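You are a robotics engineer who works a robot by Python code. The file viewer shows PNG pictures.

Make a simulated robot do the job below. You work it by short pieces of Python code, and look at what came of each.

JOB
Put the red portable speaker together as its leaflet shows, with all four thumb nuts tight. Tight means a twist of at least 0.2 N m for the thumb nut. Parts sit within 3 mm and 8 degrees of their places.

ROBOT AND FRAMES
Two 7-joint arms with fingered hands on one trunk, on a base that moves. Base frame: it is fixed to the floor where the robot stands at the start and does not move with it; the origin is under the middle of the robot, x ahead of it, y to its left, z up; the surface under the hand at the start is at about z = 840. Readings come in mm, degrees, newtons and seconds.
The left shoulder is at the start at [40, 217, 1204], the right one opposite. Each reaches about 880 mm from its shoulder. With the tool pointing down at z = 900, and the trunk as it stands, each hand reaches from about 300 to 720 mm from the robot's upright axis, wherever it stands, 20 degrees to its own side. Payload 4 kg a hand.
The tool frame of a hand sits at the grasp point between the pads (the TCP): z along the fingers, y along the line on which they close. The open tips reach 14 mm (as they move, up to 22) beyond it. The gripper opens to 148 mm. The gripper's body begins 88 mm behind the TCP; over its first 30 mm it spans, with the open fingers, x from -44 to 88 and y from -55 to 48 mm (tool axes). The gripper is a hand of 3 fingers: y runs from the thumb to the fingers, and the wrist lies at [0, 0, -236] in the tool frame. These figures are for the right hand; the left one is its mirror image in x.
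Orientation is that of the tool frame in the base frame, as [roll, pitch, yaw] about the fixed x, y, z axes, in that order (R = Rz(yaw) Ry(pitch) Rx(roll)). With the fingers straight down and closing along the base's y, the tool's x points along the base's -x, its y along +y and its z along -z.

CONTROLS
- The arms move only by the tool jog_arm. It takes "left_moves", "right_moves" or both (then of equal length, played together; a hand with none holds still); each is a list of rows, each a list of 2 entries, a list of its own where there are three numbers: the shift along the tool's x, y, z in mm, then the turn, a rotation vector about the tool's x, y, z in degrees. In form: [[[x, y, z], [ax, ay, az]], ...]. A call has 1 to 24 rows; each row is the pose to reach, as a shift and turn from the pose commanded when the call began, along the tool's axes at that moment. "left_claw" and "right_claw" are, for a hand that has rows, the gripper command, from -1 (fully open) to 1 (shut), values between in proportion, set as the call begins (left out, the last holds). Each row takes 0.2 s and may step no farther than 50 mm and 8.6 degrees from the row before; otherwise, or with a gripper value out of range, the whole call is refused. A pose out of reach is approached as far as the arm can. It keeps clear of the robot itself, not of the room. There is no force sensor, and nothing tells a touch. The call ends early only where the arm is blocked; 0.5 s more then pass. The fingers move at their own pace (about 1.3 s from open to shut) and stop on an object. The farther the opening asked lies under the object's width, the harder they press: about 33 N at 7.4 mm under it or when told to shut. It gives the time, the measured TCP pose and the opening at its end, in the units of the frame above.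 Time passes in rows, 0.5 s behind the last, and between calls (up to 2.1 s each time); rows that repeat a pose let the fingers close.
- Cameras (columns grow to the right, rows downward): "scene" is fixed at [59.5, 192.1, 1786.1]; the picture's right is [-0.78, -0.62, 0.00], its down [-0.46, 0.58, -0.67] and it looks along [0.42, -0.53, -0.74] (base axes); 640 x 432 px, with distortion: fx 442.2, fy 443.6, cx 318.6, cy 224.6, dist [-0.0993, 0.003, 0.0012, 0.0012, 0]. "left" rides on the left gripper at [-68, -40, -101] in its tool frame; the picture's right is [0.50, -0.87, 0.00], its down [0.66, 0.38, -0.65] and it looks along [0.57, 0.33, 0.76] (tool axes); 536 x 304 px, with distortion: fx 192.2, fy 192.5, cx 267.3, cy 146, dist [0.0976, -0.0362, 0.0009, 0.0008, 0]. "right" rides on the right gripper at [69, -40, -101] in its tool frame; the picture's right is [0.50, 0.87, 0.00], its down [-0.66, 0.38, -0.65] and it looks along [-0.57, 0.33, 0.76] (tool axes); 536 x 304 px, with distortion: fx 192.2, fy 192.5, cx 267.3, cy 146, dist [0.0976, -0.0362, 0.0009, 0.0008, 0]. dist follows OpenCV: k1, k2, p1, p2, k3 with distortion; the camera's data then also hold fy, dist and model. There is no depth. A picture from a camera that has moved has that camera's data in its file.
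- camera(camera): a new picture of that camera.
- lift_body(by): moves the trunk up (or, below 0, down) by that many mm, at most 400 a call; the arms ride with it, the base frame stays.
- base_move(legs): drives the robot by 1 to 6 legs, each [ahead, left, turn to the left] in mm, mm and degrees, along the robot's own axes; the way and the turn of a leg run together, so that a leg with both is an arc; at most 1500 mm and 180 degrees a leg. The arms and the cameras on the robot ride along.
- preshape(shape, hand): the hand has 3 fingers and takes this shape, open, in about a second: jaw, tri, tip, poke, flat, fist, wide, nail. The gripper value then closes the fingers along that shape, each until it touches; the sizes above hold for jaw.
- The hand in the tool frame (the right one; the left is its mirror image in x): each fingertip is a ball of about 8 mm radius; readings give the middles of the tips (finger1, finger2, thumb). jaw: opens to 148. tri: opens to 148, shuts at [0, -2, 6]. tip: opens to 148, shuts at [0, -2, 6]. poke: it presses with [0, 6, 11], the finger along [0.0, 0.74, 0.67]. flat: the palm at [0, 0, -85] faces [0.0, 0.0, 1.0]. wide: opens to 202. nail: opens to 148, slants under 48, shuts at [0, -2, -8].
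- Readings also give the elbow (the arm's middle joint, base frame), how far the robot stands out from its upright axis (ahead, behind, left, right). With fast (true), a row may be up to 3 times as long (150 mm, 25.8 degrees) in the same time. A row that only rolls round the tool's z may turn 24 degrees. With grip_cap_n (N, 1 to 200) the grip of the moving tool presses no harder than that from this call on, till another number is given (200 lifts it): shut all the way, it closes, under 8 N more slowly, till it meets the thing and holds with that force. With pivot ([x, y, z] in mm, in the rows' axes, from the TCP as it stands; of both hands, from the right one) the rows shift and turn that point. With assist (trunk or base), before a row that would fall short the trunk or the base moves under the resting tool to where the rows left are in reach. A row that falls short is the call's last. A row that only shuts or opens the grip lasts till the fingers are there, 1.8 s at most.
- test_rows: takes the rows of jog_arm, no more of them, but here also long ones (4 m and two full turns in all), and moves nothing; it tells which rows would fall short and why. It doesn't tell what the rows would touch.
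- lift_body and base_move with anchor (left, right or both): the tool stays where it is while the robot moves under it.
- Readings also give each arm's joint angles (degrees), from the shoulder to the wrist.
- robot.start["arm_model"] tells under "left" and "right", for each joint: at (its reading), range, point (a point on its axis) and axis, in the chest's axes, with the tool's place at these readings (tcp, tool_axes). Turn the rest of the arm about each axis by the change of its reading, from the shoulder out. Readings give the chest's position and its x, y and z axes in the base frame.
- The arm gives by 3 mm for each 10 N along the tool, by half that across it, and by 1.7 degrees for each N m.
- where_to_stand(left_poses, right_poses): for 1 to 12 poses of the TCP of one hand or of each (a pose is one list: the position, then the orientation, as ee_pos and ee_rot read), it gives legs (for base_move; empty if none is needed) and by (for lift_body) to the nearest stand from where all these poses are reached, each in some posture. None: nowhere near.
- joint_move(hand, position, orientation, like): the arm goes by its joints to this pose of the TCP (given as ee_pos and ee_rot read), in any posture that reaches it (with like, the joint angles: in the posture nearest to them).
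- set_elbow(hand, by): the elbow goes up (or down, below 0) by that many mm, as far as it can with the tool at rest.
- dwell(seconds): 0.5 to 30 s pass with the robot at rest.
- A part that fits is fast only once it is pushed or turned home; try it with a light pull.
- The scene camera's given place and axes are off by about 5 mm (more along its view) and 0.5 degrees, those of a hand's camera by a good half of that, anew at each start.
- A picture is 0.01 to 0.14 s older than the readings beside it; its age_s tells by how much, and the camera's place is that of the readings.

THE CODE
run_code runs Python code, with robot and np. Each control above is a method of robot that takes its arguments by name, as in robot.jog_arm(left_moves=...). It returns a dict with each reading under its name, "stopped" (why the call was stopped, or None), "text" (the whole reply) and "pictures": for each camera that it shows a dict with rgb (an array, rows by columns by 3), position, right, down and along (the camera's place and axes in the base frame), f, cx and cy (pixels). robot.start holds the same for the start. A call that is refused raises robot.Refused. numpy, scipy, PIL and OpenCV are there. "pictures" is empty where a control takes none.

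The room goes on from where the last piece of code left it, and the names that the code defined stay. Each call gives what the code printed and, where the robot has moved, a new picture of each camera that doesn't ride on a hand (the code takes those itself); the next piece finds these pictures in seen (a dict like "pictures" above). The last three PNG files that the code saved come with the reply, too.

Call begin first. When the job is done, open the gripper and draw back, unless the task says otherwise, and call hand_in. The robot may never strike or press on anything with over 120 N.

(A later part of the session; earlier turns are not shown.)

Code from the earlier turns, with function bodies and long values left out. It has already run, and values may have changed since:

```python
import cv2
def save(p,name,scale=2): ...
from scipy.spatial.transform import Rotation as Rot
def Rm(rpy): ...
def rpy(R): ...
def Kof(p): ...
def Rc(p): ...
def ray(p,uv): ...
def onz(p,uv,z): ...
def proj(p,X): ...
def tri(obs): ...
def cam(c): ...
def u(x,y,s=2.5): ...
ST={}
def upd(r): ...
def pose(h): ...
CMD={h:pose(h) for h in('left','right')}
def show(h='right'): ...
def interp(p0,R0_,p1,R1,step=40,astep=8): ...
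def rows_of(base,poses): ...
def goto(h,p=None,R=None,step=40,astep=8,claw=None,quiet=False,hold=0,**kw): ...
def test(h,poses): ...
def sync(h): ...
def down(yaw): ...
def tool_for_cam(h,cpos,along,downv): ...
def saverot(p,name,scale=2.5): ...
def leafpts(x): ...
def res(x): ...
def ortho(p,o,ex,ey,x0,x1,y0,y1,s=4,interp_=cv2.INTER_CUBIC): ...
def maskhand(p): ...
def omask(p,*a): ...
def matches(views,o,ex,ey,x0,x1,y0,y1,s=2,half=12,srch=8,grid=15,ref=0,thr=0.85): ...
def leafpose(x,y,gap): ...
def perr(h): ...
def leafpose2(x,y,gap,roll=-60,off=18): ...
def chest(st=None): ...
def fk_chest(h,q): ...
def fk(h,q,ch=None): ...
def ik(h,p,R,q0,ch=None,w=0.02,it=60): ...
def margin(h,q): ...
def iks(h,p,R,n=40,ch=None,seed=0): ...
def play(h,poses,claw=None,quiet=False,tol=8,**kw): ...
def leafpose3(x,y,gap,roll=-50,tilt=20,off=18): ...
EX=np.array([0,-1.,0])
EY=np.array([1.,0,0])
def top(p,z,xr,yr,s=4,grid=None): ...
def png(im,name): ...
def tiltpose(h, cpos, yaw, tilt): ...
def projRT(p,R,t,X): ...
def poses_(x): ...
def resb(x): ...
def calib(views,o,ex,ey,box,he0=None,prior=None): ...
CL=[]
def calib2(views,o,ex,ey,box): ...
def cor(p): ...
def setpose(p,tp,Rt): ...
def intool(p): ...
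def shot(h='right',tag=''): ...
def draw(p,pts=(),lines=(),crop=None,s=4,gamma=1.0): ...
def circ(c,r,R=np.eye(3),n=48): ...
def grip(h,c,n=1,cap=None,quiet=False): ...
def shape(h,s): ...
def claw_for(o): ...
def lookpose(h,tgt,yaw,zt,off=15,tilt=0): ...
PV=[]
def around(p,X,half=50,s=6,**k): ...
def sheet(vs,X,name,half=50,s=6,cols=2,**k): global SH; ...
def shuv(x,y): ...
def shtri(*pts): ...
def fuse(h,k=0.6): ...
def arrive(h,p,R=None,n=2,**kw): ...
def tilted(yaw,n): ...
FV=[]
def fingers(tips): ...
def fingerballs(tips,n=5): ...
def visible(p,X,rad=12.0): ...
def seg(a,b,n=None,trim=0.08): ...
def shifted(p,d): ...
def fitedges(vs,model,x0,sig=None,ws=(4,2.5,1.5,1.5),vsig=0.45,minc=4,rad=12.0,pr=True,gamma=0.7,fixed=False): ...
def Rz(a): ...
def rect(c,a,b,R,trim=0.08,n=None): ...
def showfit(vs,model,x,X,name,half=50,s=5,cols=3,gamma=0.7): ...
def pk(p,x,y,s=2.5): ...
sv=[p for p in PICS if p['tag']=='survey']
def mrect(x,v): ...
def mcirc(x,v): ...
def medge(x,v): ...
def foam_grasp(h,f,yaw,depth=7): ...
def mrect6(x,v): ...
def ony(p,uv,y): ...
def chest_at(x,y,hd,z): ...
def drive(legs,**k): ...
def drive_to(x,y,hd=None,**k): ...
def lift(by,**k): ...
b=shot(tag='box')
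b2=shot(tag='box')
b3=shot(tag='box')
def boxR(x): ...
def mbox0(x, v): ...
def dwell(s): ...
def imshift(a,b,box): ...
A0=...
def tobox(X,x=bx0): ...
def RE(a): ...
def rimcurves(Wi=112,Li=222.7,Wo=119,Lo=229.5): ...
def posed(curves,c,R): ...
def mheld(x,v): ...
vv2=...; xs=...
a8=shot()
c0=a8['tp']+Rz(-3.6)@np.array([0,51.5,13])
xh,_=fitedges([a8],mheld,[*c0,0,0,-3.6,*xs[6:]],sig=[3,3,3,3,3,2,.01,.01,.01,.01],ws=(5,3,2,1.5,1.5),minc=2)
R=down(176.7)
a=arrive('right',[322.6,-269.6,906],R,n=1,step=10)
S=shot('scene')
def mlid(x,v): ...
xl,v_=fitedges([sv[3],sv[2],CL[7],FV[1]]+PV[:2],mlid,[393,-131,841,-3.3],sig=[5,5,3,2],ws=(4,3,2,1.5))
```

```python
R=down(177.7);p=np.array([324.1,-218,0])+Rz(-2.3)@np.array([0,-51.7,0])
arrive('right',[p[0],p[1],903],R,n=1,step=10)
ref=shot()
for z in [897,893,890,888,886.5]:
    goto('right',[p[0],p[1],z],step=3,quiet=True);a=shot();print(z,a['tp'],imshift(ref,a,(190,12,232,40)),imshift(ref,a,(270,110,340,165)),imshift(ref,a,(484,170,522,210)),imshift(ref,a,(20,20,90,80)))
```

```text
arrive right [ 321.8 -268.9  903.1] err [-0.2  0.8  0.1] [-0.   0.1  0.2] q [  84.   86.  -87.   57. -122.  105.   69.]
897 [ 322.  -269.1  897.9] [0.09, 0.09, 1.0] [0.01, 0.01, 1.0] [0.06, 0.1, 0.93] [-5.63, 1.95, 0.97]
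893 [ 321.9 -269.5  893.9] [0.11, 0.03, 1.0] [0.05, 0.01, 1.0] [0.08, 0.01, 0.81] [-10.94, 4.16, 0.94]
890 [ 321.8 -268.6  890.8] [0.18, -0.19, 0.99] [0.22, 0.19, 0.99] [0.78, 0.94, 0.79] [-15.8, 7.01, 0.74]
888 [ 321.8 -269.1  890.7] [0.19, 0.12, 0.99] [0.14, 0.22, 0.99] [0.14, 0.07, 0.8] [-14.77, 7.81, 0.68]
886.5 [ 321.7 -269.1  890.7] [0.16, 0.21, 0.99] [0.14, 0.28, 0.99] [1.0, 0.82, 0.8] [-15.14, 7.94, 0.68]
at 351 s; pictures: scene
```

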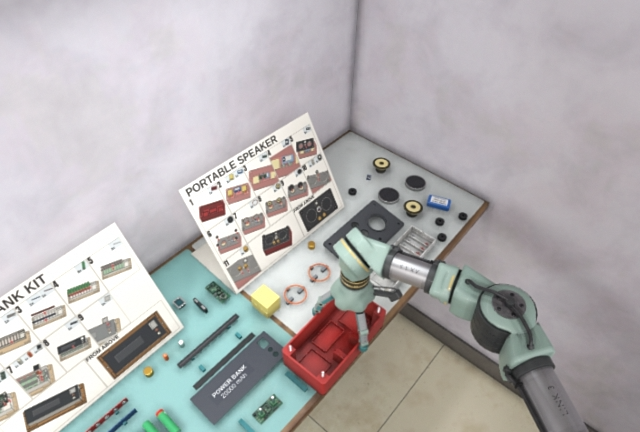

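```python
goto('right',[p[0],p[1],890],quiet=True)
grip('right',-0.62,n=2);a=shot(tag='box2')
goto('right',[p[0],p[1],975],step=15);b=shot(tag='box2')
shape('right','jaw')
xw,vv2=fitedges([a,b],mheld,[324.1,-218,902.4,0,0,-2.3,*xs[6:]],sig=[3,3,2,1,1,2,.01,.01,.01,.01],ws=(4,3,2,1.5,1.5),minc=2)
png(np.vstack([draw(v,lines=mheld(xw,0),s=2.3,gamma=.7) for v in vv2]),'a.png')
```

```text
right wide claw -0.62 open 158.5 [[77.9, 44.7, 1.7], [-77.8, 44.7, 1.8], [-0.4, -90.3, 2.1]]
t=359.1 right pos [ 322.4 -271.4  975.6] rot [180.   -0.1 177.5] open 158.5 q [  95.   85.  -83.   55. -140.  124.   58.] elb [  40. -291. 1166.] stopped None
fit [ 323.22 -217.66  902.34    0.09    0.29   -1.92  111.34  220.86  119.92  228.88] sd [0.32 0.32 0.33 0.05 0.1  0.03 0.01 0.01 0.01 0.01] n 349 med px 0.17
at 360 s; pictures: scene, a.png
```

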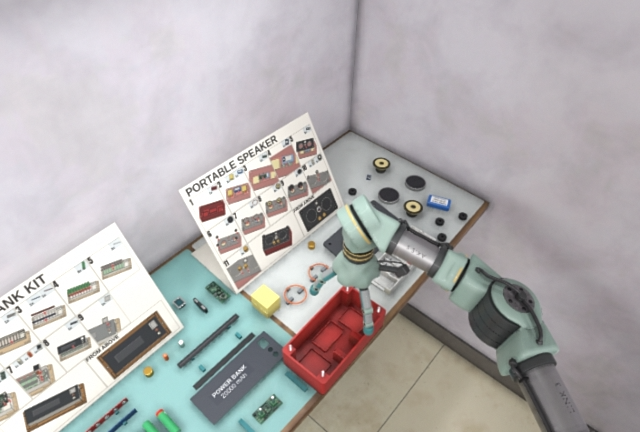

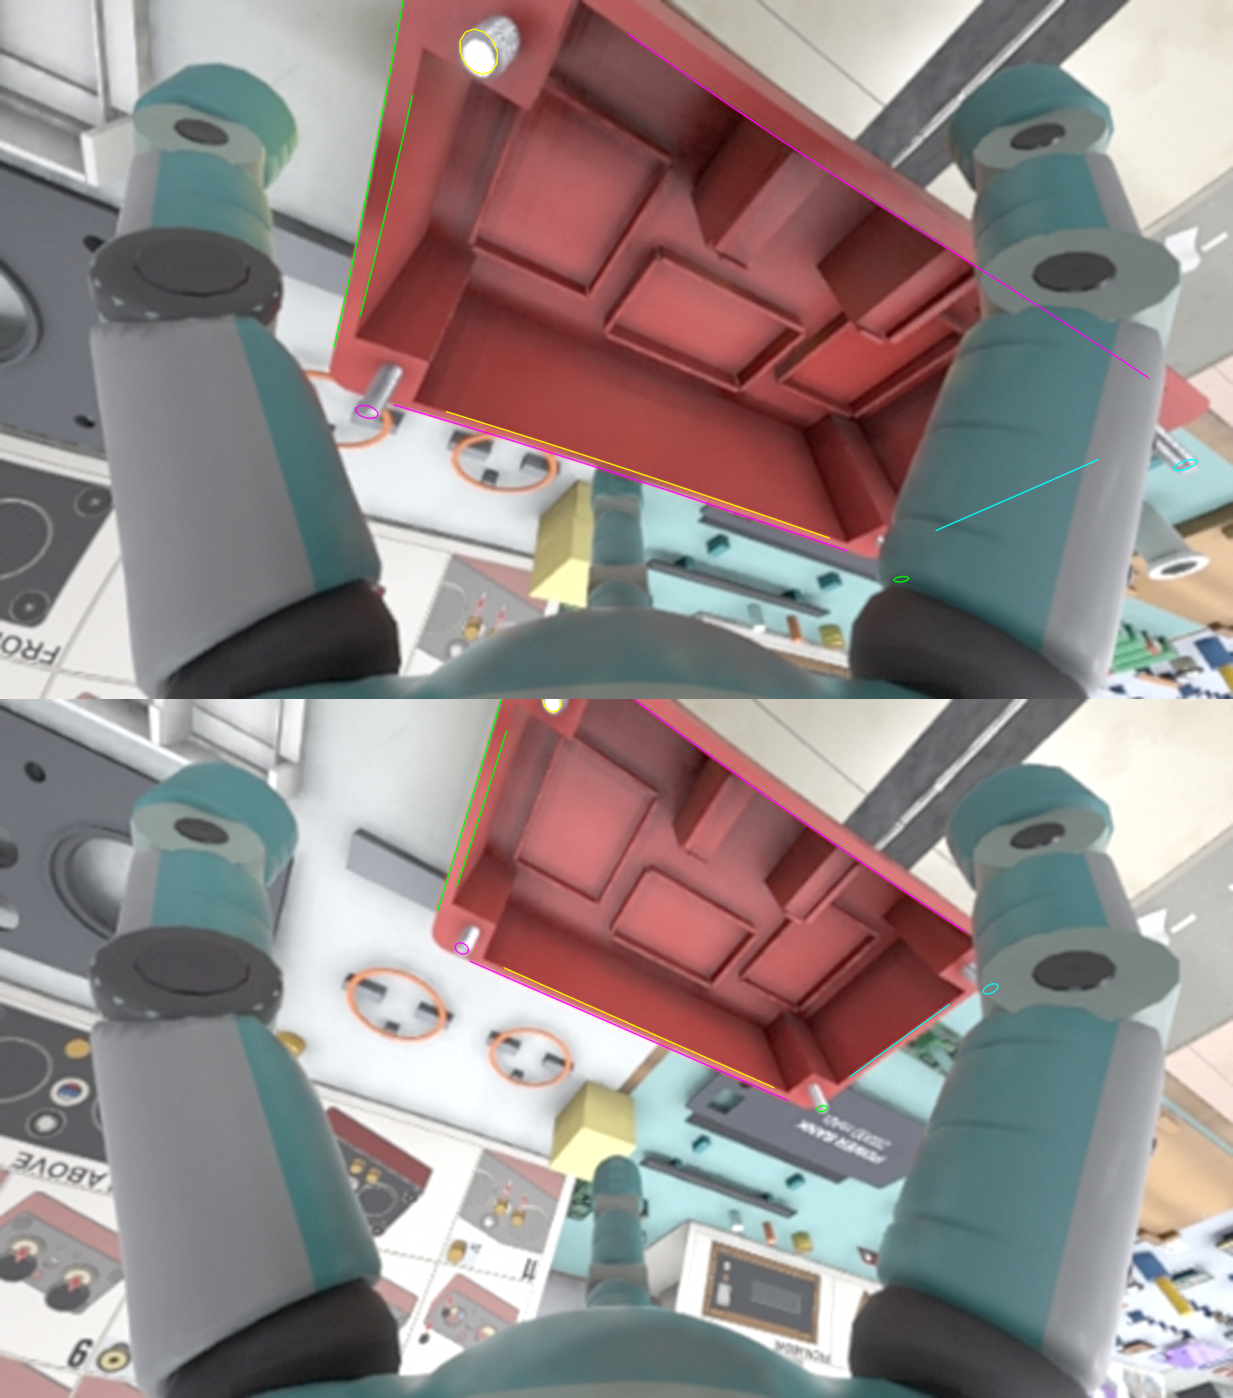

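```python
def rel(x,y,z):
    bx,by,b=ST['robot x, y, heading'];return np.array([bx,by,0])+Rz(b)@np.array([x,y,z])
def relR(yaw): return down(yaw+ST['robot x, y, heading'][2])
goto('right',CMD['right'][0]+[0,0,50],quiet=True)
goto('right',rel(430,-200,1030),relR(230))
goto('left',rel(430,220,1040),relR(-60))
lift(30)
drive([[0,0,-38.8-2]]);drive_to(-150,-170);show('right');show('left')
```

```text
t=365.0 right pos [  61.4  215.6 1033.2] rot [179.9   0.2 -91.3] open 147.6 q [  97.   44.  -79.  115. -124.  128.   67.] elb [ 133.  -51. 1200.] stopped None
t=366.8 left pos [-201.8  543.3 1038.9] rot [179.9   0.2 -21.2] open 146.7 q [ 106.   47.  -89.  114. -116.  120.   57.] elb [-460.  648. 1230.] stopped None
chest [-396.5, 100.8, 1189.0] None
base [-398.0, 99.1, -1.2] stands [515.0, 276.0, 531.0, 518.0] None []
base [-154.8, -170.7, -1.9] stands [514.0, 276.0, 531.0, 517.0] None []
t=373.3 right pos [ 269.4 -381.5 1059.1] rot [ 179.9    0.2 -131.8] open 147.6 q [  98.   44.  -78.  115. -124.  128.   67.] elb [ 150. -630. 1231.] stopped None
t=373.3 left pos [ 281.8   38.6 1065.5] rot [-179.8   -0.1  -61.7] open 146.7 q [ 106.   48.  -89.  115. -116.  120.   58.] elb [ 157.  287. 1260.] stopped None
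at 373 s; pictures: scene
```

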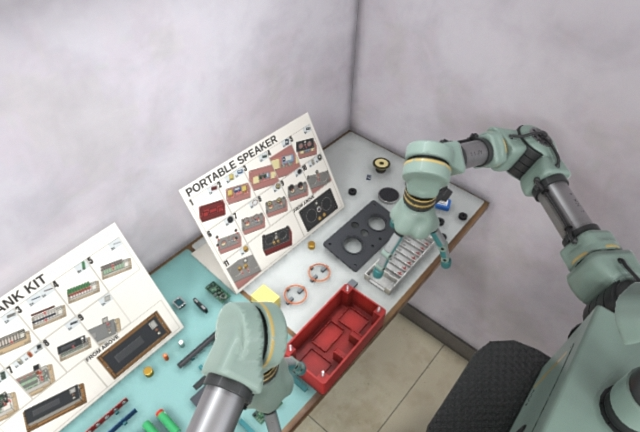

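```python
goto('left',[300,120,1060],down(-70),quiet=True)
BX=[]
def view(h,tgt,yaw,zt,off=15,tilt=0,tag='v'):
    goto(h,*lookpose(h,tgt,yaw,zt,off,tilt),quiet=True);a=shot(h,tag);print(a['id'],a['position'].round(0),np.array(ST[h+'_joint angles']).round(0));return a
goto('right',[323,-260,1000],down(-130),quiet=True)
for tgt,yaw,z in [((323,-250),240,960),((323,-180),240,950),((323,-218),320,950),((300,-218),340,935),((323,-218),270,990),((330,-218),180,950),((323,-218),150,970)]:
    try: BX.append(view('right',tgt,yaw,z,0,tag='box3'))
    except RuntimeError: pass
sheet([BX[i] for i in(0,2,3,5)],[323,-218,870],'a.png',half=130,s=3,gamma=.7)
```

```text
141 [ 324. -328. 1062.] [  88.   23.  -84.  100. -130.  117.   67.]
142 [ 323. -259. 1052.] [  86.   13.  -85.   94. -132.  116.   71.]
143 [ 398. -232. 1054.] [  95.   18.  -95.   98. -119.  104.   -5.]
144 [ 374. -206. 1038.] [  95.   19.  -98.  103. -118.  100.  -19.]
145 [ 362. -284. 1094.] [  96.   18.  -89.   97. -121.  113.   40.]
146 [ 266. -257. 1053.] [  82.   17.  -78.   96. -141.  125.  122.]
147 [ 248. -220. 1073.] [  81.   17.  -73.   98. -146.  133.  148.]
at 389 s; pictures: scene, a.png
```

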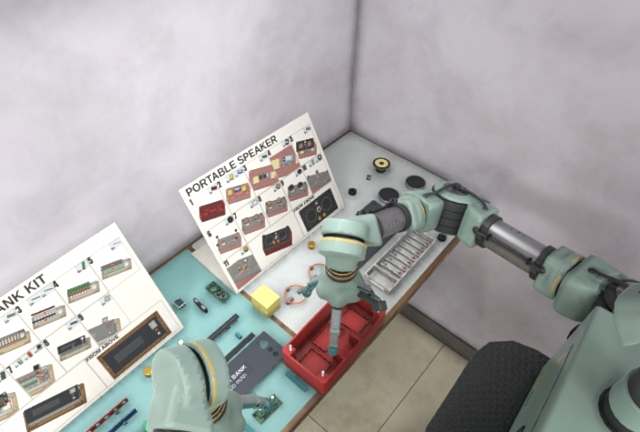

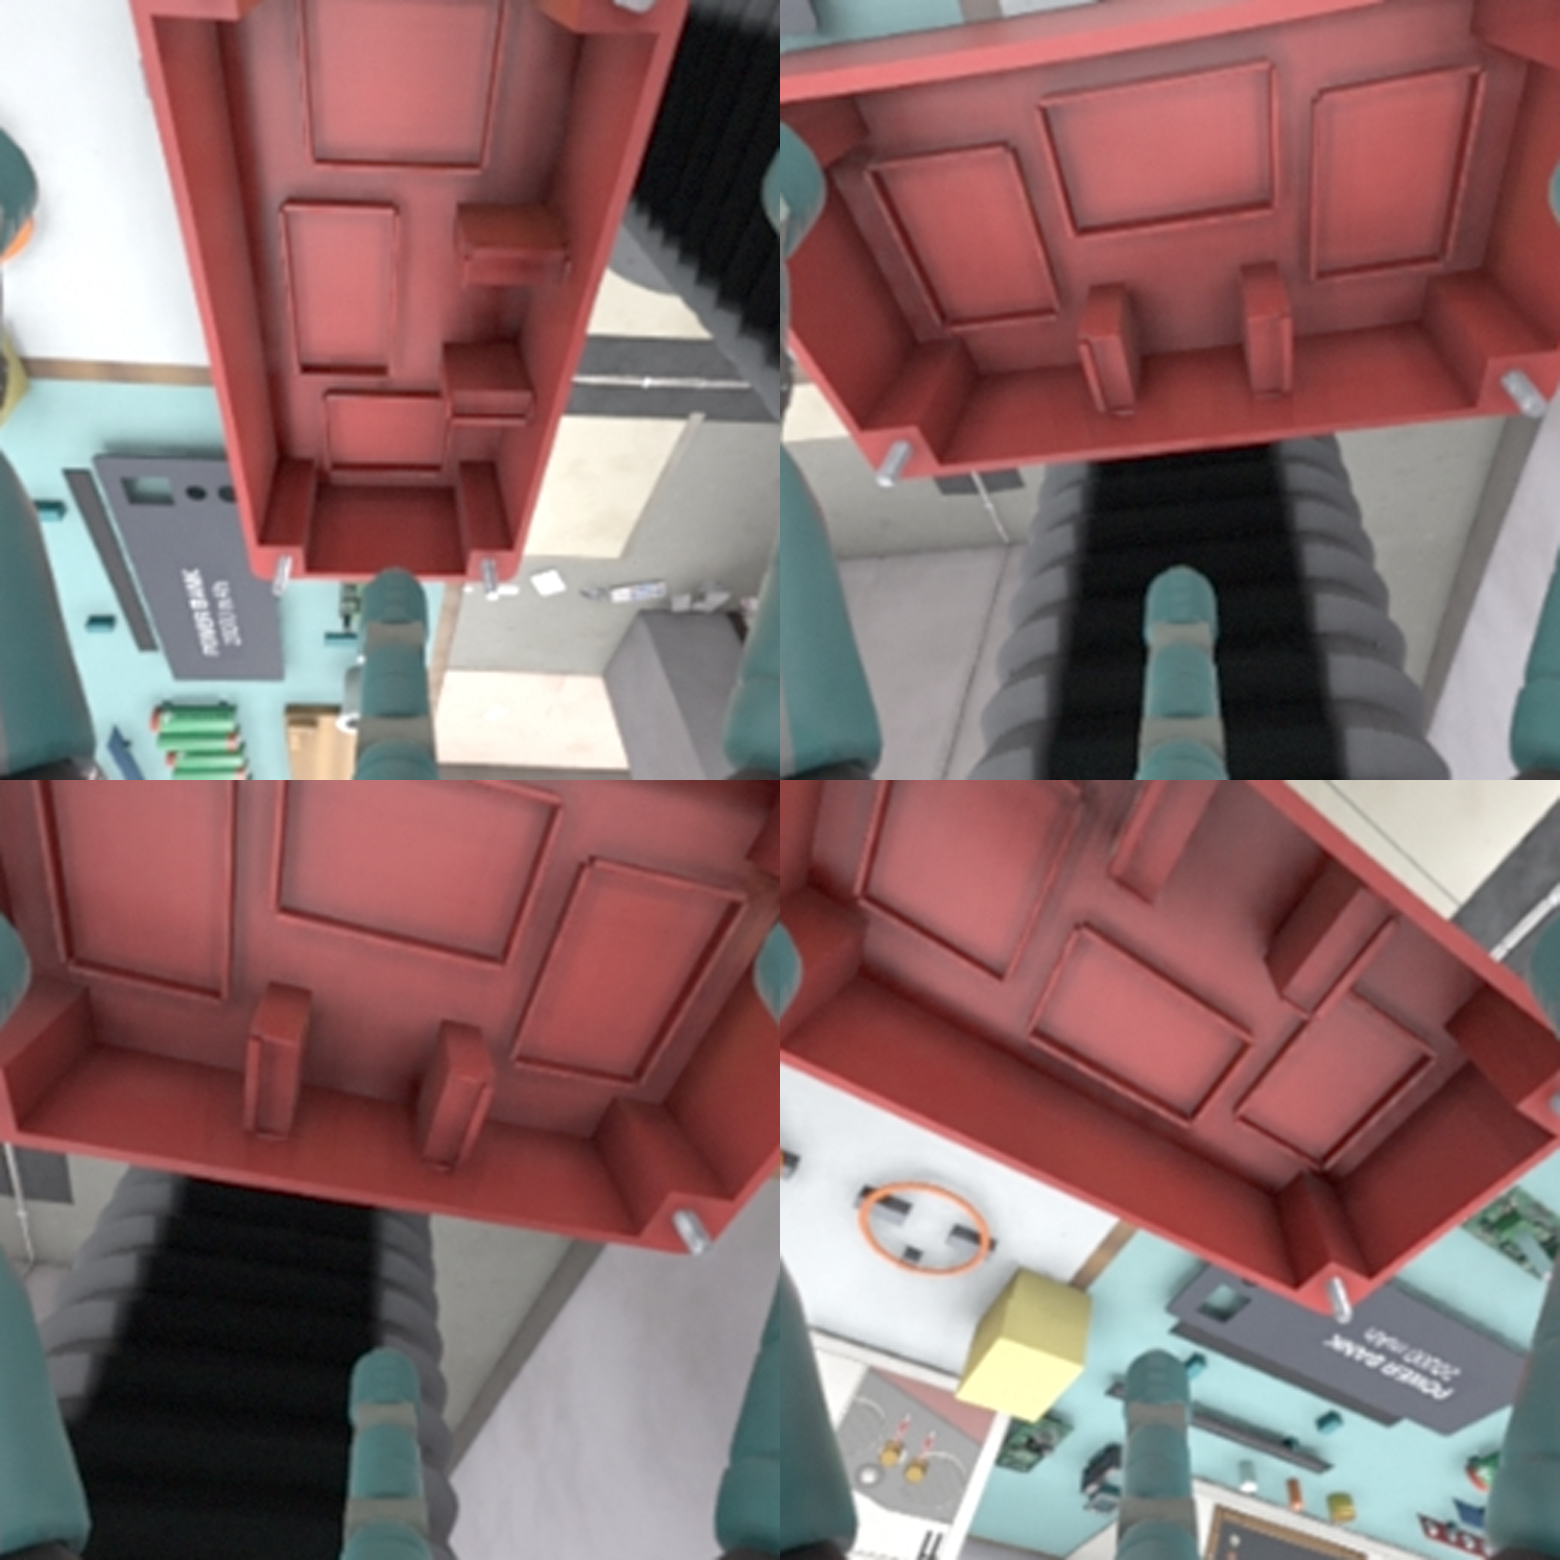

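```python
def rimcurves(Wi=112,Li=222,Wo=120,Lo=230,studs=True):
    out=[]
    for s in(-1,1):
        out+=[seg([s*Wi/2,-85,0],[s*Wi/2,85,0],40,0.02),seg([-30,s*Li/2,0],[30,s*Li/2,0],14,0.02)]
        out+=[seg([s*Wo/2,-100,0],[s*Wo/2,100,0],40,0.02),seg([-45,s*Lo/2,0],[45,s*Lo/2,0],20,0.02)]
    return out
def mrim(x,v):
    c=np.array(x[:3]);R=RE(x[3:6]);cv=posed(rimcurves(*x[6:10]),c,R)
    if v is None or isinstance(v,int): return cv
    # keep only true silhouettes: inner edge on the camera's side of a wall, outer edge on the far side
    cp=(v['position']-c)@R;keep=[]
    for i,s in enumerate((-1,1)):
        inx=cp[0]*s>x[6]/2-12;iny=cp[1]*s>x[7]/2-12
        keep+=[True,True,cp[0]*s<58,cp[1]*s<113]
    key=(v['id'],'rim');KEEP.setdefault(key,keep)
    return [k for k,m in zip(cv,KEEP[key]) if m]
KEEP={}
xw,vb=fitedges(BX,mrim,[*xw[:6],112,222,120,230],sig=[3,3,2,1,1,2,2,2,2,2],ws=(2.5,1.5,1.2,1.2),minc=3)
BOX=xw.copy()
def B2W(X,x=None):
    x=BOX if x is None else x;return np.array(x[:3])+np.array(X,float)@RE(x[3:6]).T
def W2B(X,x=None):
    x=BOX if x is None else x;return (np.array(X,float)-x[:3])@RE(x[3:6])
sheet([vb[i] for i in(0,2,3,5)],[323,-218,870],'tmp.jpg',half=130,s=3);SH['o']=[around(BX[i],[323,-218,870],130,3)[1] for i in(0,2,3,5)]
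FB={'fR bl':[(311,165),(1316,94),(591,859),(1002,979)],'fR fl':[(484,168),(1313,281),(513,1064)],'fR br':[(1484,70),(748,896),(858,901)],'fR fr':[(1450,261),(640,1084)],
'b br':[(282,203),(1274,63),(563,802),(1030,1035)],'b fr':[(399,206),(1276,212),(505,965),(1082,923)],'b bl':[(299,374),(1036,102),(1190,1123)],'b fl':[(389,376),(1075,237),(273,915),(1253,1040)],
'fL br':[(325,393),(1008,145),(1235,1119)],'fL bl':[(328,472),(865,171),(1324,1169)],'fL fr':[(1060,315),(226,1000)],'fL fl':[(445,472),(943,332),(64,965),(1437,1054)],
'pR back-right lip':[(463,257),(1291,317),(491,1080),(1113,872)],'pR back-left':[(466,283),(1253,319),(452,1068),(1151,900)],'pL back-right':[(448,392),(1119,329),(293,1040),(1283,996)],'pL back-left':[(450,424),(1080,337),(248,1036),(1309,1018)],
'pR front lip':[(1272,394),(440,1168)],'pL front lip':[(1120,413),(270,1137)],'pL base':[(444,344),(1127,285),(313,990),(1266,961)],'pR base':[(457,206),(1281,262),(483,1028)],
'studFL':[(491,587),(887,479)],'studFR':[(1532,405),(697,1243)],'studBL':[(280,588),(1344,1314)],'postFL':[(468,547),(918,430)]}
for k,v in FB.items():
    X,e=shtri(*v);print(k,W2B(X),e)
```

```text
fit [ 323.27 -218.15  901.36    0.01    0.13   -2.01  112.28  222.81  120.58  230.73] sd [0.17 0.2  0.41 0.04 0.06 0.02 0.27 0.54 0.29 0.56] n 1023 med px 0.14
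fR bl [ 29.8 -48.9 -53.6] [1.3, 0.8, 0.8, 1.3]
fR fl [-29.5 -49.2 -51.2] [0.1, 0.5, 0.5]
fR br [ 30.  -95.  -49.7] [0.9, 1.0, 0.4]
fR fr [-29.7 -97.8 -53.7] [0.6, 0.6]
b br [ 40.5 -35.3 -50.7] [0.6, 0.4, 0.4, 1.1]
b fr [ -1.1 -35.5 -51.9] [0.4, 1.0, 1.3, 0.8]
b bl [ 40.3  36.  -51. ] [0.5, 0.6, 0.6]
b fl [ -0.3  35.1 -49.7] [0.6, 0.4, 0.8, 0.6]
fL br [ 29.8  49.8 -54.1] [0.6, 0.4, 0.9]
fL bl [ 29.   96.3 -50.8] [0.4, 0.5, 0.3]
fL fr [-26.9  47.4 -46.2] [0.0, 0.0]
fL fl [-30.3  96.3 -52.1] [0.3, 0.7, 0.5, 0.2]
pR back-right lip [-22.8 -34.2 -17.7] [2.3, 1.6, 1.4, 3.0]
pR back-left [-23.6 -22.8 -21.3] [0.7, 1.1, 1.8, 0.6]
pL back-right [-23.   23.3 -22.2] [0.5, 1.4, 1.4, 0.4]
pL back-left [-23.3  35.2 -19. ] [1.4, 1.2, 1.5, 2.4]
pR front lip [-57.7 -29.2 -22.1] [0.2, 0.2]
pL front lip [-53.   27.3 -15.1] [0.1, 0.1]
pL base [-22.5  22.1 -55.5] [0.5, 0.8, 1.3, 1.2]
pR base [-21.4 -36.5 -53.7] [0.9, 0.9, 0.7]
studFL [-45.8 100.6  14.1] [0.8, 1.1]
studFR [ -47.  -101.8   10.7] [0.9, 1.0]
studBL [ 44.6 100.9  15.2] [0.1, 0.1]
postFL [-36.3  90.2   1.6] [1.1, 1.4]
at 389 s; pictures: none, as the robot has not moved
```

```python
goto('right',[330,-380,1010],down(150))
p,R=tool_for_cam('left',[330,-100,1100],[0,-1,0.0],[0,0,1])
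goto('left',p,R)
ims=[]
for s_,c in [('flat',-1),('flat',0),('flat',1),('tip',0.2),('tri',0.2),('wide',0.4),('poke',-1),('poke',1)]:
    if ST['right_shape']!=s_: shape('right',s_)
    grip('right',c,n=5,cap=10);a=shot('left')
    ims.append(ortho(a,[330,-380,0],[-1,0,0],[0,0,1],-95,95,975,1135,2.1))
png(np.vstack([np.hstack(ims[:4]),np.hstack(ims[4:])]),'a.png')
```

```text
t=390.4 right pos [ 329.  -380.8 1013. ] rot [-179.8   -0.2  149.9] open 147.6 q [  86.   39.  -73.  103. -138.  133.  133.] elb [ 171. -605. 1178.] stopped None
t=393.6 left pos [ 330.7 -229.5 1095. ] rot [150.3 -41.  -49. ] open 146.7 q [  80.   28.  -62.  104. -103.   79.   81.] elb [ 226.  186. 1144.] stopped None
right flat claw -1 open 142.2 [[12.8, 12.4, 15.4], [-14.9, 7.5, 15.2], [0.4, 34.0, -11.3]]
right flat claw 0 open 142.2 [[12.8, 12.4, 15.4], [-14.9, 7.5, 15.2], [0.4, 34.0, -11.3]]
right flat claw 1 open 142.2 [[12.8, 12.4, 15.4], [-14.9, 7.5, 15.2], [0.4, 34.0, -11.3]]
right tip claw 0.2 open 58.9 [[31.9, 18.9, 6.3], [-32.4, 17.3, 6.5], [-0.4, -38.4, 6.0]]
right tri claw 0.2 open 59.2 [[32.4, 19.2, 5.8], [-32.1, 18.5, 5.9], [0.0, -37.9, 6.1]]
right wide claw 0.4 open 59.0 [[32.6, 18.6, 5.5], [-33.4, 19.0, 5.9], [-0.3, -37.7, 5.5]]
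right poke claw -1 open 0.0 [[16.7, 10.2, -32.1], [-15.7, 9.7, -32.4], [-0.6, -0.1, 6.4]]
right poke claw 1 open 0.0 [[16.7, 10.2, -32.1], [-15.7, 9.7, -32.4], [-0.6, -0.1, 6.4]]
at 425 s; pictures: scene, a.png
```

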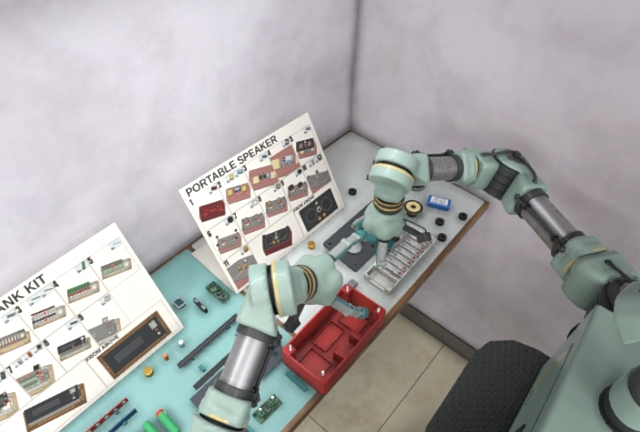

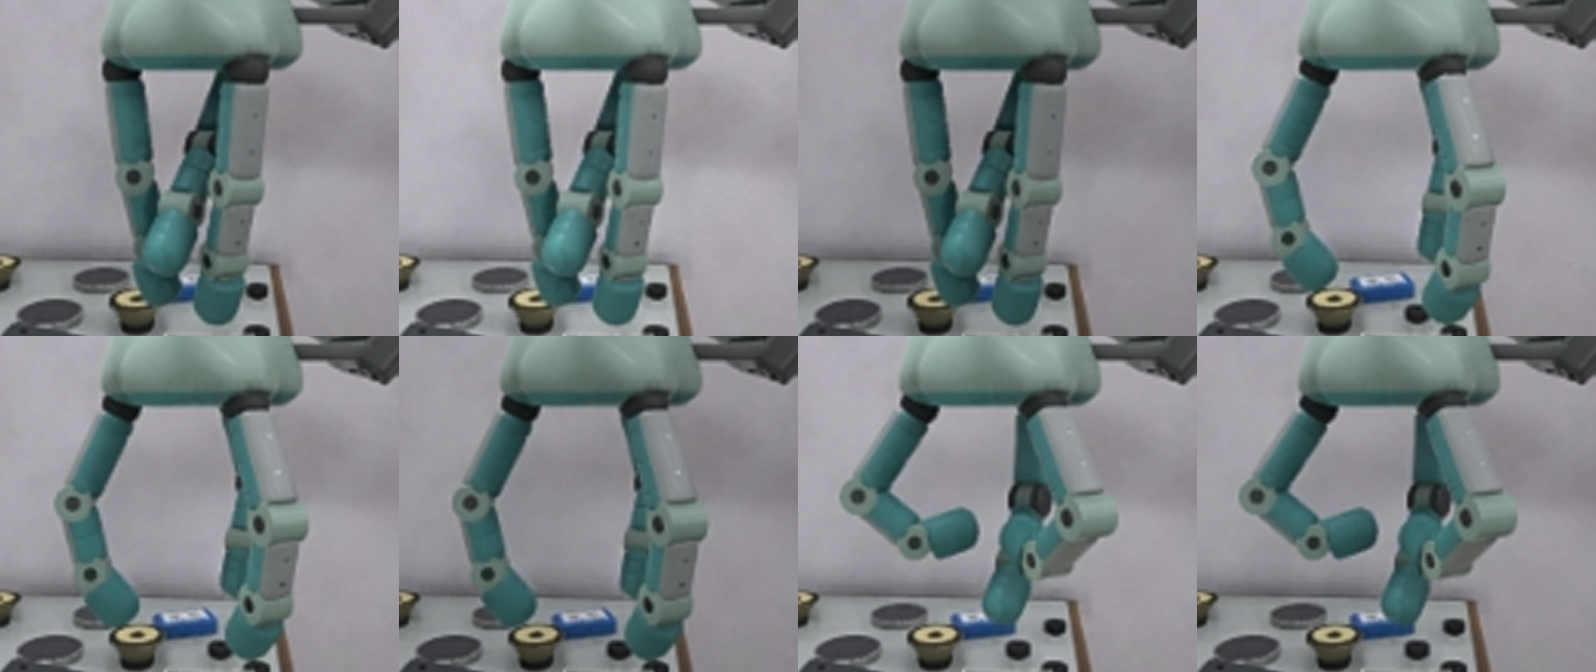

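```python
shape('right','jaw');grip('right',-1,cap=6,quiet=True)
goto('left',[330,120,1060],down(-70),quiet=True)
goto('right',[330,-380,1010],down(260),quiet=True)
drive_to(-80,-160)
BT=[]
goto('right',[350,-600,1000],down(290),quiet=True)
for tgt,yaw,z in [((345,-770),290,960),((345,-765),350,950),((335,-740),240,950)]:
    BT.append(view('right',tgt,yaw,z,0,tag='batt'));print(ST['right_elbow'])
sheet(BT,[345,-765,850],'a.png',half=100,s=3,cols=3)
png(top(BT[1],856,(230,450),(-880,-630),4,50),'b.png')
```

```text
base [-80.5, -159.9, -1.8] stands [583.0, 276.0, 563.0, 494.0] None []
156 [ 405. -818. 1062.] [ 101.   75. -104.   74. -120.  107.  -57.]
[61.7, -725.2, 1206.3]
157 [ 417. -739. 1052.] [ 106.   74. -112.   75. -116.  103. -114.]
[66.5, -724.7, 1211.3]
158 [ 336. -815. 1052.] [  97.   77.  -99.   83. -122.  106.    1.]
[49.9, -730.6, 1201.9]
at 444 s; pictures: scene, a.png, b.png
```

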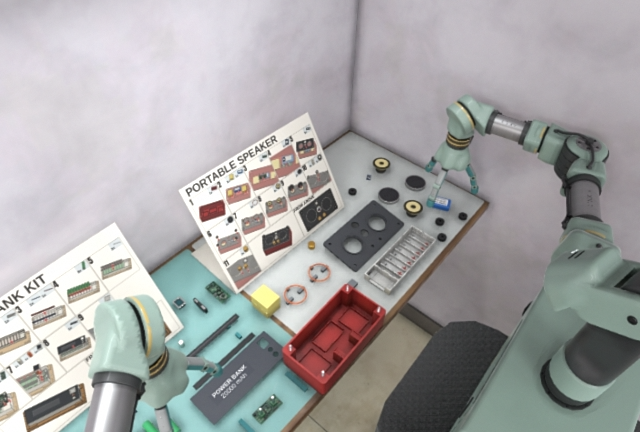

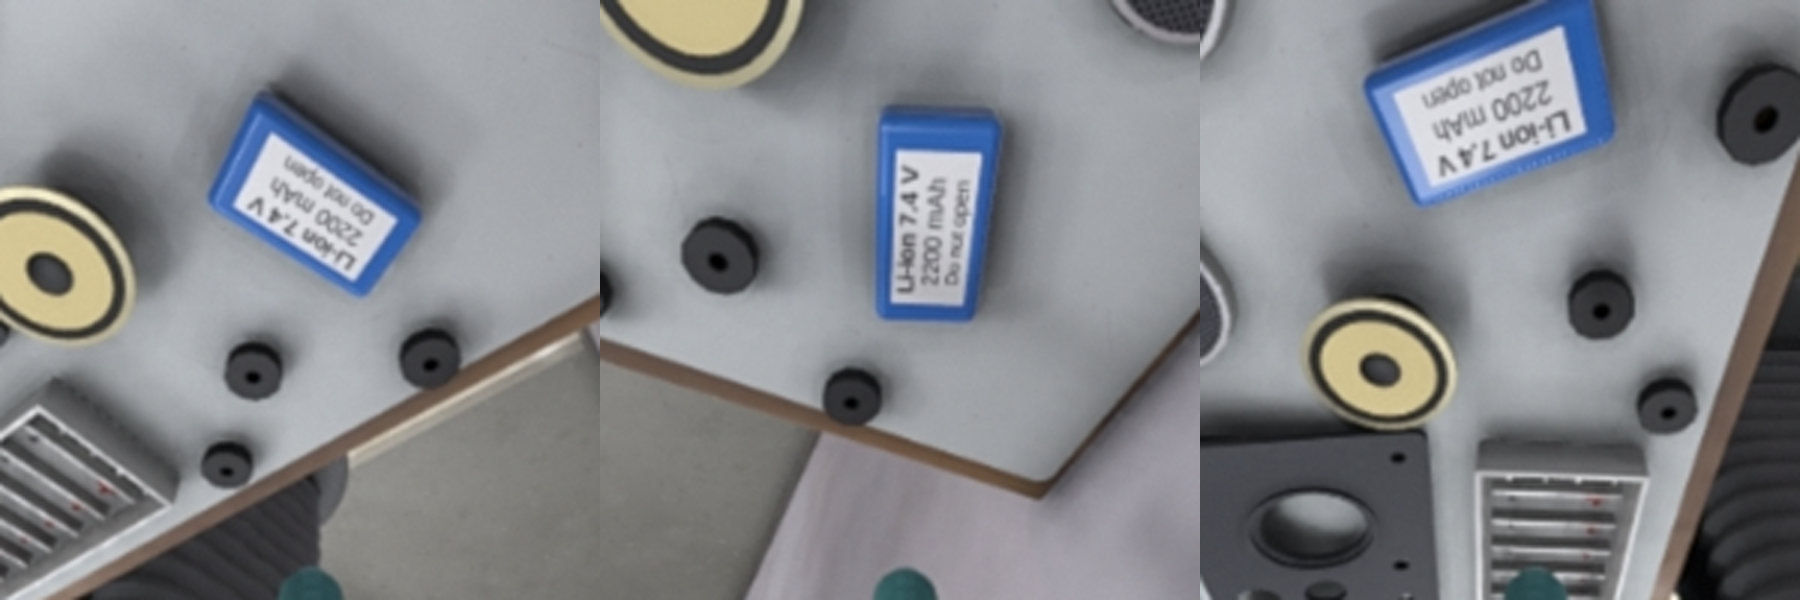

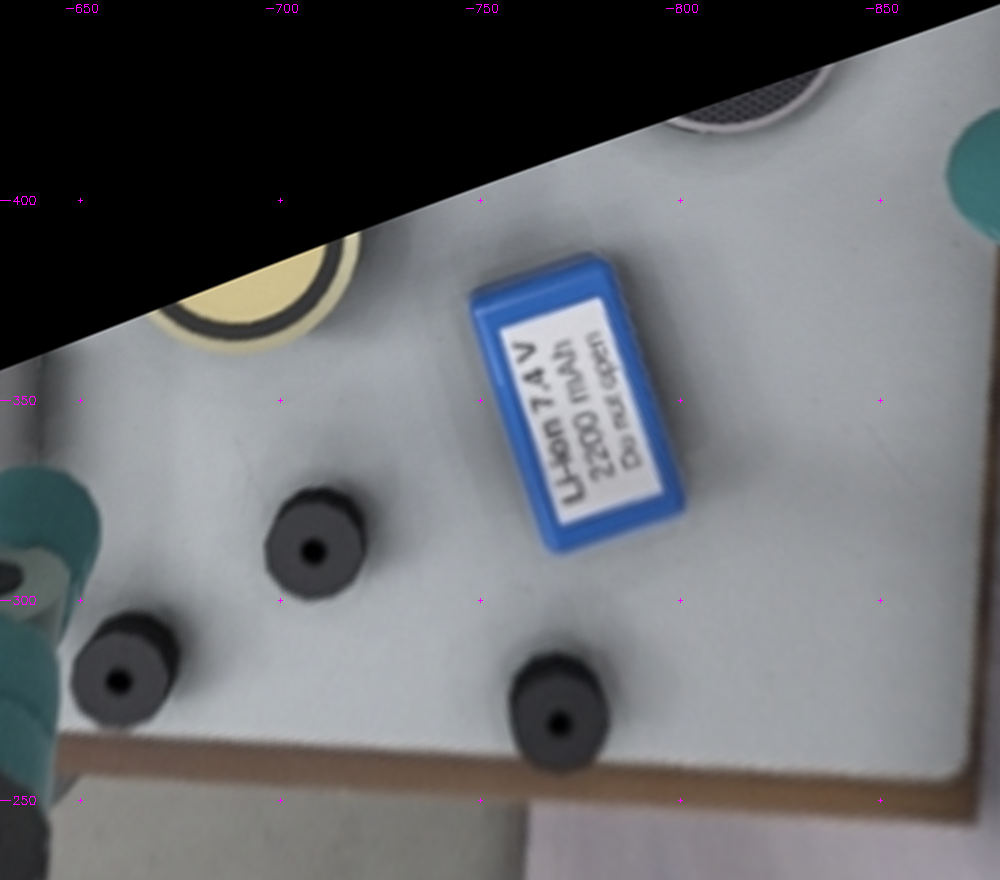

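```python
xb,vbt=fitedges(BT+[sv[7]],mrect,[347.5,-775.5,856,17.5,52,26],ws=(4,2.5,1.5,1.5))
LAB=xb[4:6].copy()
def mnut(x,v): return [circ(x[:3],x[3],n=16)]
NUT={}
for n_,c in [('a',(312,-708)),('b',(280,-660)),('c',(269,-770))]:
    x,_=fitedges(vbt,mnut,[*c,854,2.8],sig=[3,3,4,1],ws=(3,2,1.2),fixed=True);NUT[n_]=x
sheet(vbt[:3],xb[:3],'a.png',half=45,s=6,cols=3,lines=mrect(xb,0)+rect(xb[:3]-[0,0,3],66,36,Rz(xb[3]))+rect([*xb[:2],838],66,36,Rz(xb[3])),gamma=.7)
sheet(vbt[:3],NUT['a'][:3],'b.png',half=22,s=12,cols=3,lines=mnut(NUT['a'],0)+[circ(NUT['a'][:3],12.5),circ([*NUT['a'][:2],838],12.5)],gamma=.5)
```

```text
fit [ 347.98 -774.64  858.07   17.96   50.85   26.83] sd [0.25 0.23 0.79 0.16 0.2  0.13] n 190 med px 0.06
fit [ 309.74 -707.33  851.82    2.74] sd [0.15 0.13 0.35 0.08] n 57 med px 0.23
fit [ 276.93 -658.04  852.47    2.73] sd [0.35 0.31 0.54 0.09] n 45 med px 0.11
fit [ 265.09 -770.5   851.2     2.42] sd [0.28 0.13 0.46 0.09] n 46 med px 0.10
at 444 s; pictures: a.png, b.png
```

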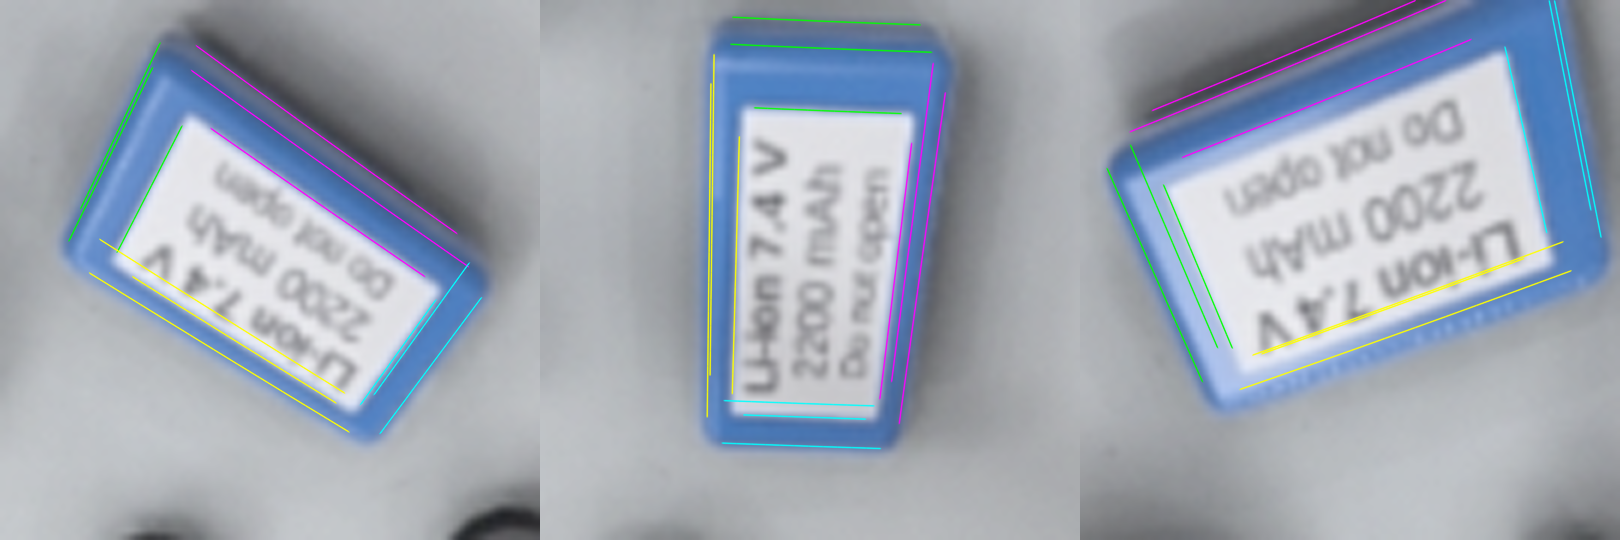

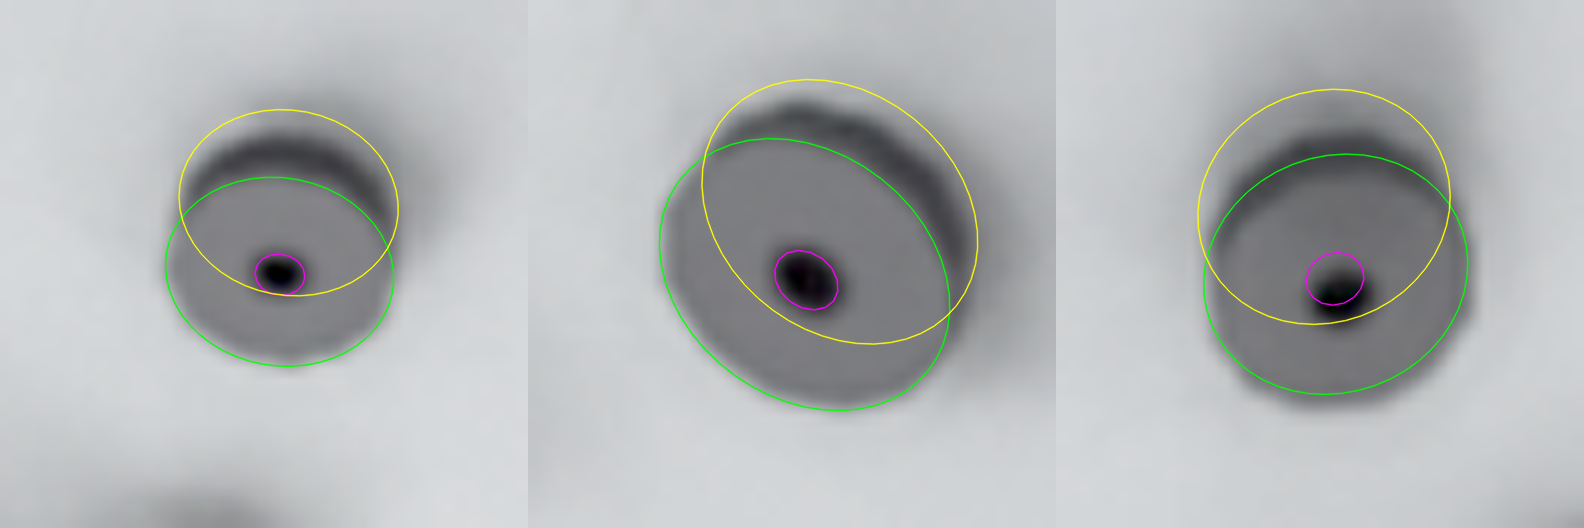

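```python
def Rx(a): return Rot.from_euler('x',a,degrees=True).as_matrix()
def Ry(a): return Rot.from_euler('y',a,degrees=True).as_matrix()
R=down(xb[3])@Rx(15);pp=np.array([0,22.2,6]);p=xb[:3]-[0,0,6.5]-R@pp
print(p,[ (p+R@np.array(t)).round(0) for t in [(46,26.5,6),(-46,26.5,6),(0,-53,6),(0,-69,-9)]])
grip('right',claw_for(90),quiet=True)
goto('right',[340,-740,950],down(320),quiet=True)
goto('right',p+[0,0,70],R)
a=arrive('right',p+[0,0,28],R)
x,_=fitedges([a],mrect,xb,sig=[3,3,.3,2,.05,.05]);d=x[:3]-xb[:3];d[2]=0
a0=arrive('right',p+0.5*d,R,n=1,step=10)
grip('right',claw_for(64),n=5,cap=7);grip('right',claw_for(64),n=2,cap=10);a1=shot()
png(np.hstack([draw(v,lines=mrect(xb,v),crop=(148,20,388,230),s=2.2) for v in(a,a0,a1)]),'a.png')
```

```text
[ 341.8 -755.7  863.1] [array([ 393., -764.,  850.]), array([ 306., -793.,  850.]), array([ 326., -706.,  871.]), array([ 322., -695.,  890.])]
t=450.1 right pos [ 343.8 -754.5  932.6] rot [-165.1   -0.1   18. ] open 89.8 q [  97.   70. -109.   58. -103.  108. -158.] elb [  96. -710. 1202.] stopped None
arrive right [ 343.2 -755.6  891.3] err [1.3 0.1 0.2] [-0.2 -0.1 -0. ] q [  90.   68. -107.   56.  -99.  102. -157.]
fit [ 348.81 -774.25  858.22   17.68   50.87   26.82] sd [0.1  0.1  0.23 0.25 0.05 0.05] n 48 med px 0.05
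arrive right [ 341.8 -755.1  862.9] err [-0.4  0.4 -0.2] [ 0.   0.1 -0. ] q [  85.   67. -106.   54.  -96.   98. -157.]
right jaw claw 0.135 open 67.8 [[40.4, 19.2, 5.2], [-40.1, 18.5, 5.6], [0.4, -36.6, 4.5]]
right jaw claw 0.135 open 67.4 [[39.8, 19.8, 6.5], [-39.4, 20.9, 6.7], [-0.1, -38.9, 5.8]]
at 456 s; pictures: scene, a.png
```

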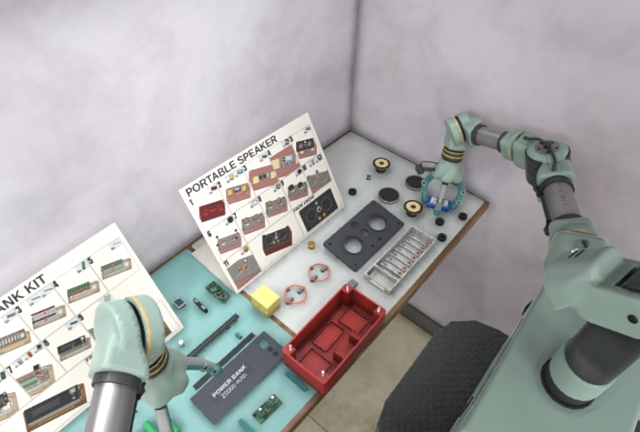

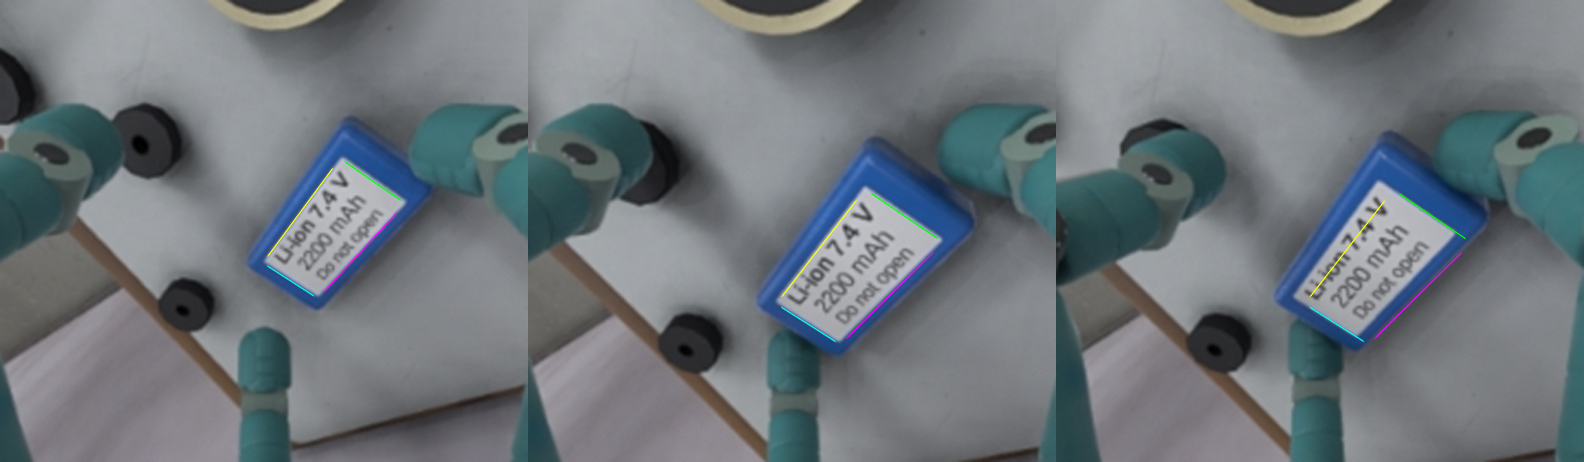

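```python
def held(p,curves,c0,R0_,sig=(5,5,3,5,5,5),ws=(6,4,2.5,1.5,1.2),rad=11.0,**k):
    """pose (c,R) of a held part in the tool frame"""
    pt=intool(p)
    m=lambda x,v: posed(curves,x[:3],RE(x[3:6])@R0_)
    x,_=fitedges([pt],m,[*c0,0,0,0],sig=sig,ws=ws,rad=rad,**k)
    return x[:3],RE(x[3:6])@R0_,draw(pt,lines=m(x,0),crop=(148,10,388,230),s=3,gamma=.7)
goto('right',CMD['right'][0]+[0,0,16],step=8,quiet=True)
goto('right',CMD['right'][0]+[0,0,70],step=20,quiet=True);a=shot();print(ST['right_fingertips'])
LABC=rect([0,0,0],*LAB,np.eye(3),n=20)
c0=R.T@(xb[:3]-p)+[0,-3.5,0];Rb0=R.T@Rz(xb[3])
cb_,Rb_,im=held(a,LABC,c0,Rb0);png(im,'a.png');print(c0,rpy(R@Rb_))
```

```text
[[38.8, 20.7, 6.1], [-38.8, 20.5, 5.6], [-0.1, -38.9, 5.8]]
fit [-0.19 16.8   0.12 -0.16 -0.15  0.26] sd [0.22 0.21 0.39 0.7  0.39 0.23] n 80 med px 0.04
[ 0.  17.  -0.3] [-0.2  0.2 17.8]
at 459 s; pictures: scene, a.png
```

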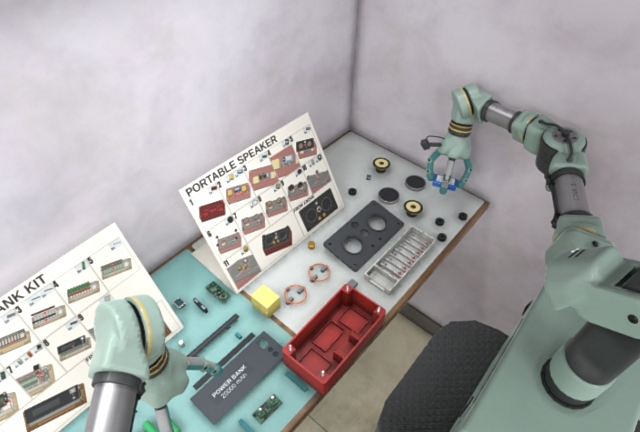

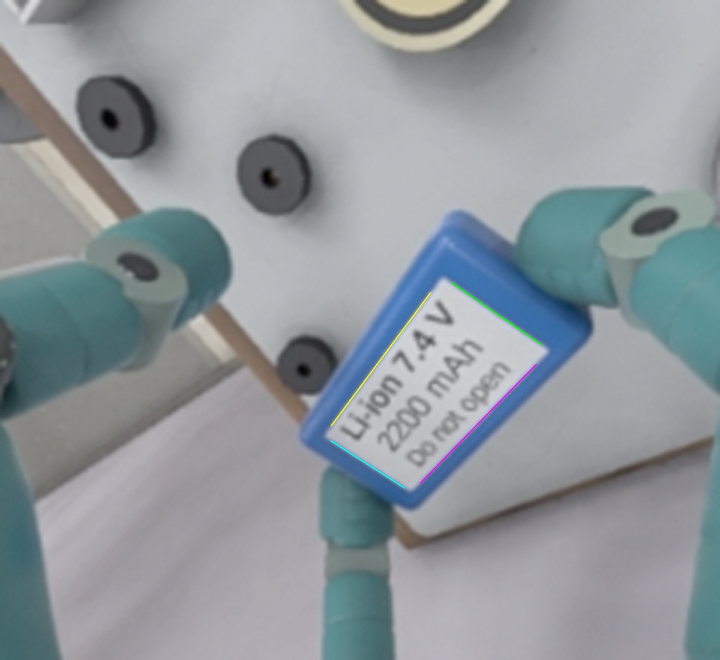

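```python
def boxortho(v,z,xr=(-62,62),yr=(-117,117),s=6,x=None,lines=(),gamma=0.8):
    x=BOX if x is None else x;Rb=RE(x[3:6])
    im=ortho(v,B2W([0,0,z],x),Rb@EX,Rb@EY,-yr[1],-yr[0],xr[0],xr[1],s).copy()
    im=(255*(im/255.)**gamma).astype(np.uint8)
    for k,L in enumerate(lines):
        L=np.array(L);c=np.c_[(yr[1]-L[:,1])*s,(xr[1]-L[:,0])*s];cv2.polylines(im,[np.round(c*16).astype(np.int32)],False,(0,255,255),1,cv2.LINE_AA,4)
    return im
def rl(cx,cy,a,b): return [[cx-a/2,cy-b/2],[cx+a/2,cy-b/2],[cx+a/2,cy+b/2],[cx-a/2,cy+b/2],[cx-a/2,cy-b/2]]
def tick(cx,cy,a,b,l=4):
    o=[]
    for sx in(-1,1):
        for sy in(-1,1): o.append([[cx+sx*(a/2-l),cy+sy*b/2],[cx+sx*a/2,cy+sy*b/2],[cx+sx*a/2,cy+sy*(b/2-l)]])
    return o
L=tick(20,0,36,66)+tick(0,72.5,56,44)+tick(0,-72.5,56,44)
png(np.vstack([boxortho(vb[i],-52,(-45,50),(-105,105),7,lines=L) for i in(2,6)]),'a.png')
png(np.vstack([boxortho(vb[i],-52,(-45,50),(-105,105),7,lines=L) for i in(0,1)]),'b.png')
```

```text
at 459 s; pictures: a.png, b.png
```

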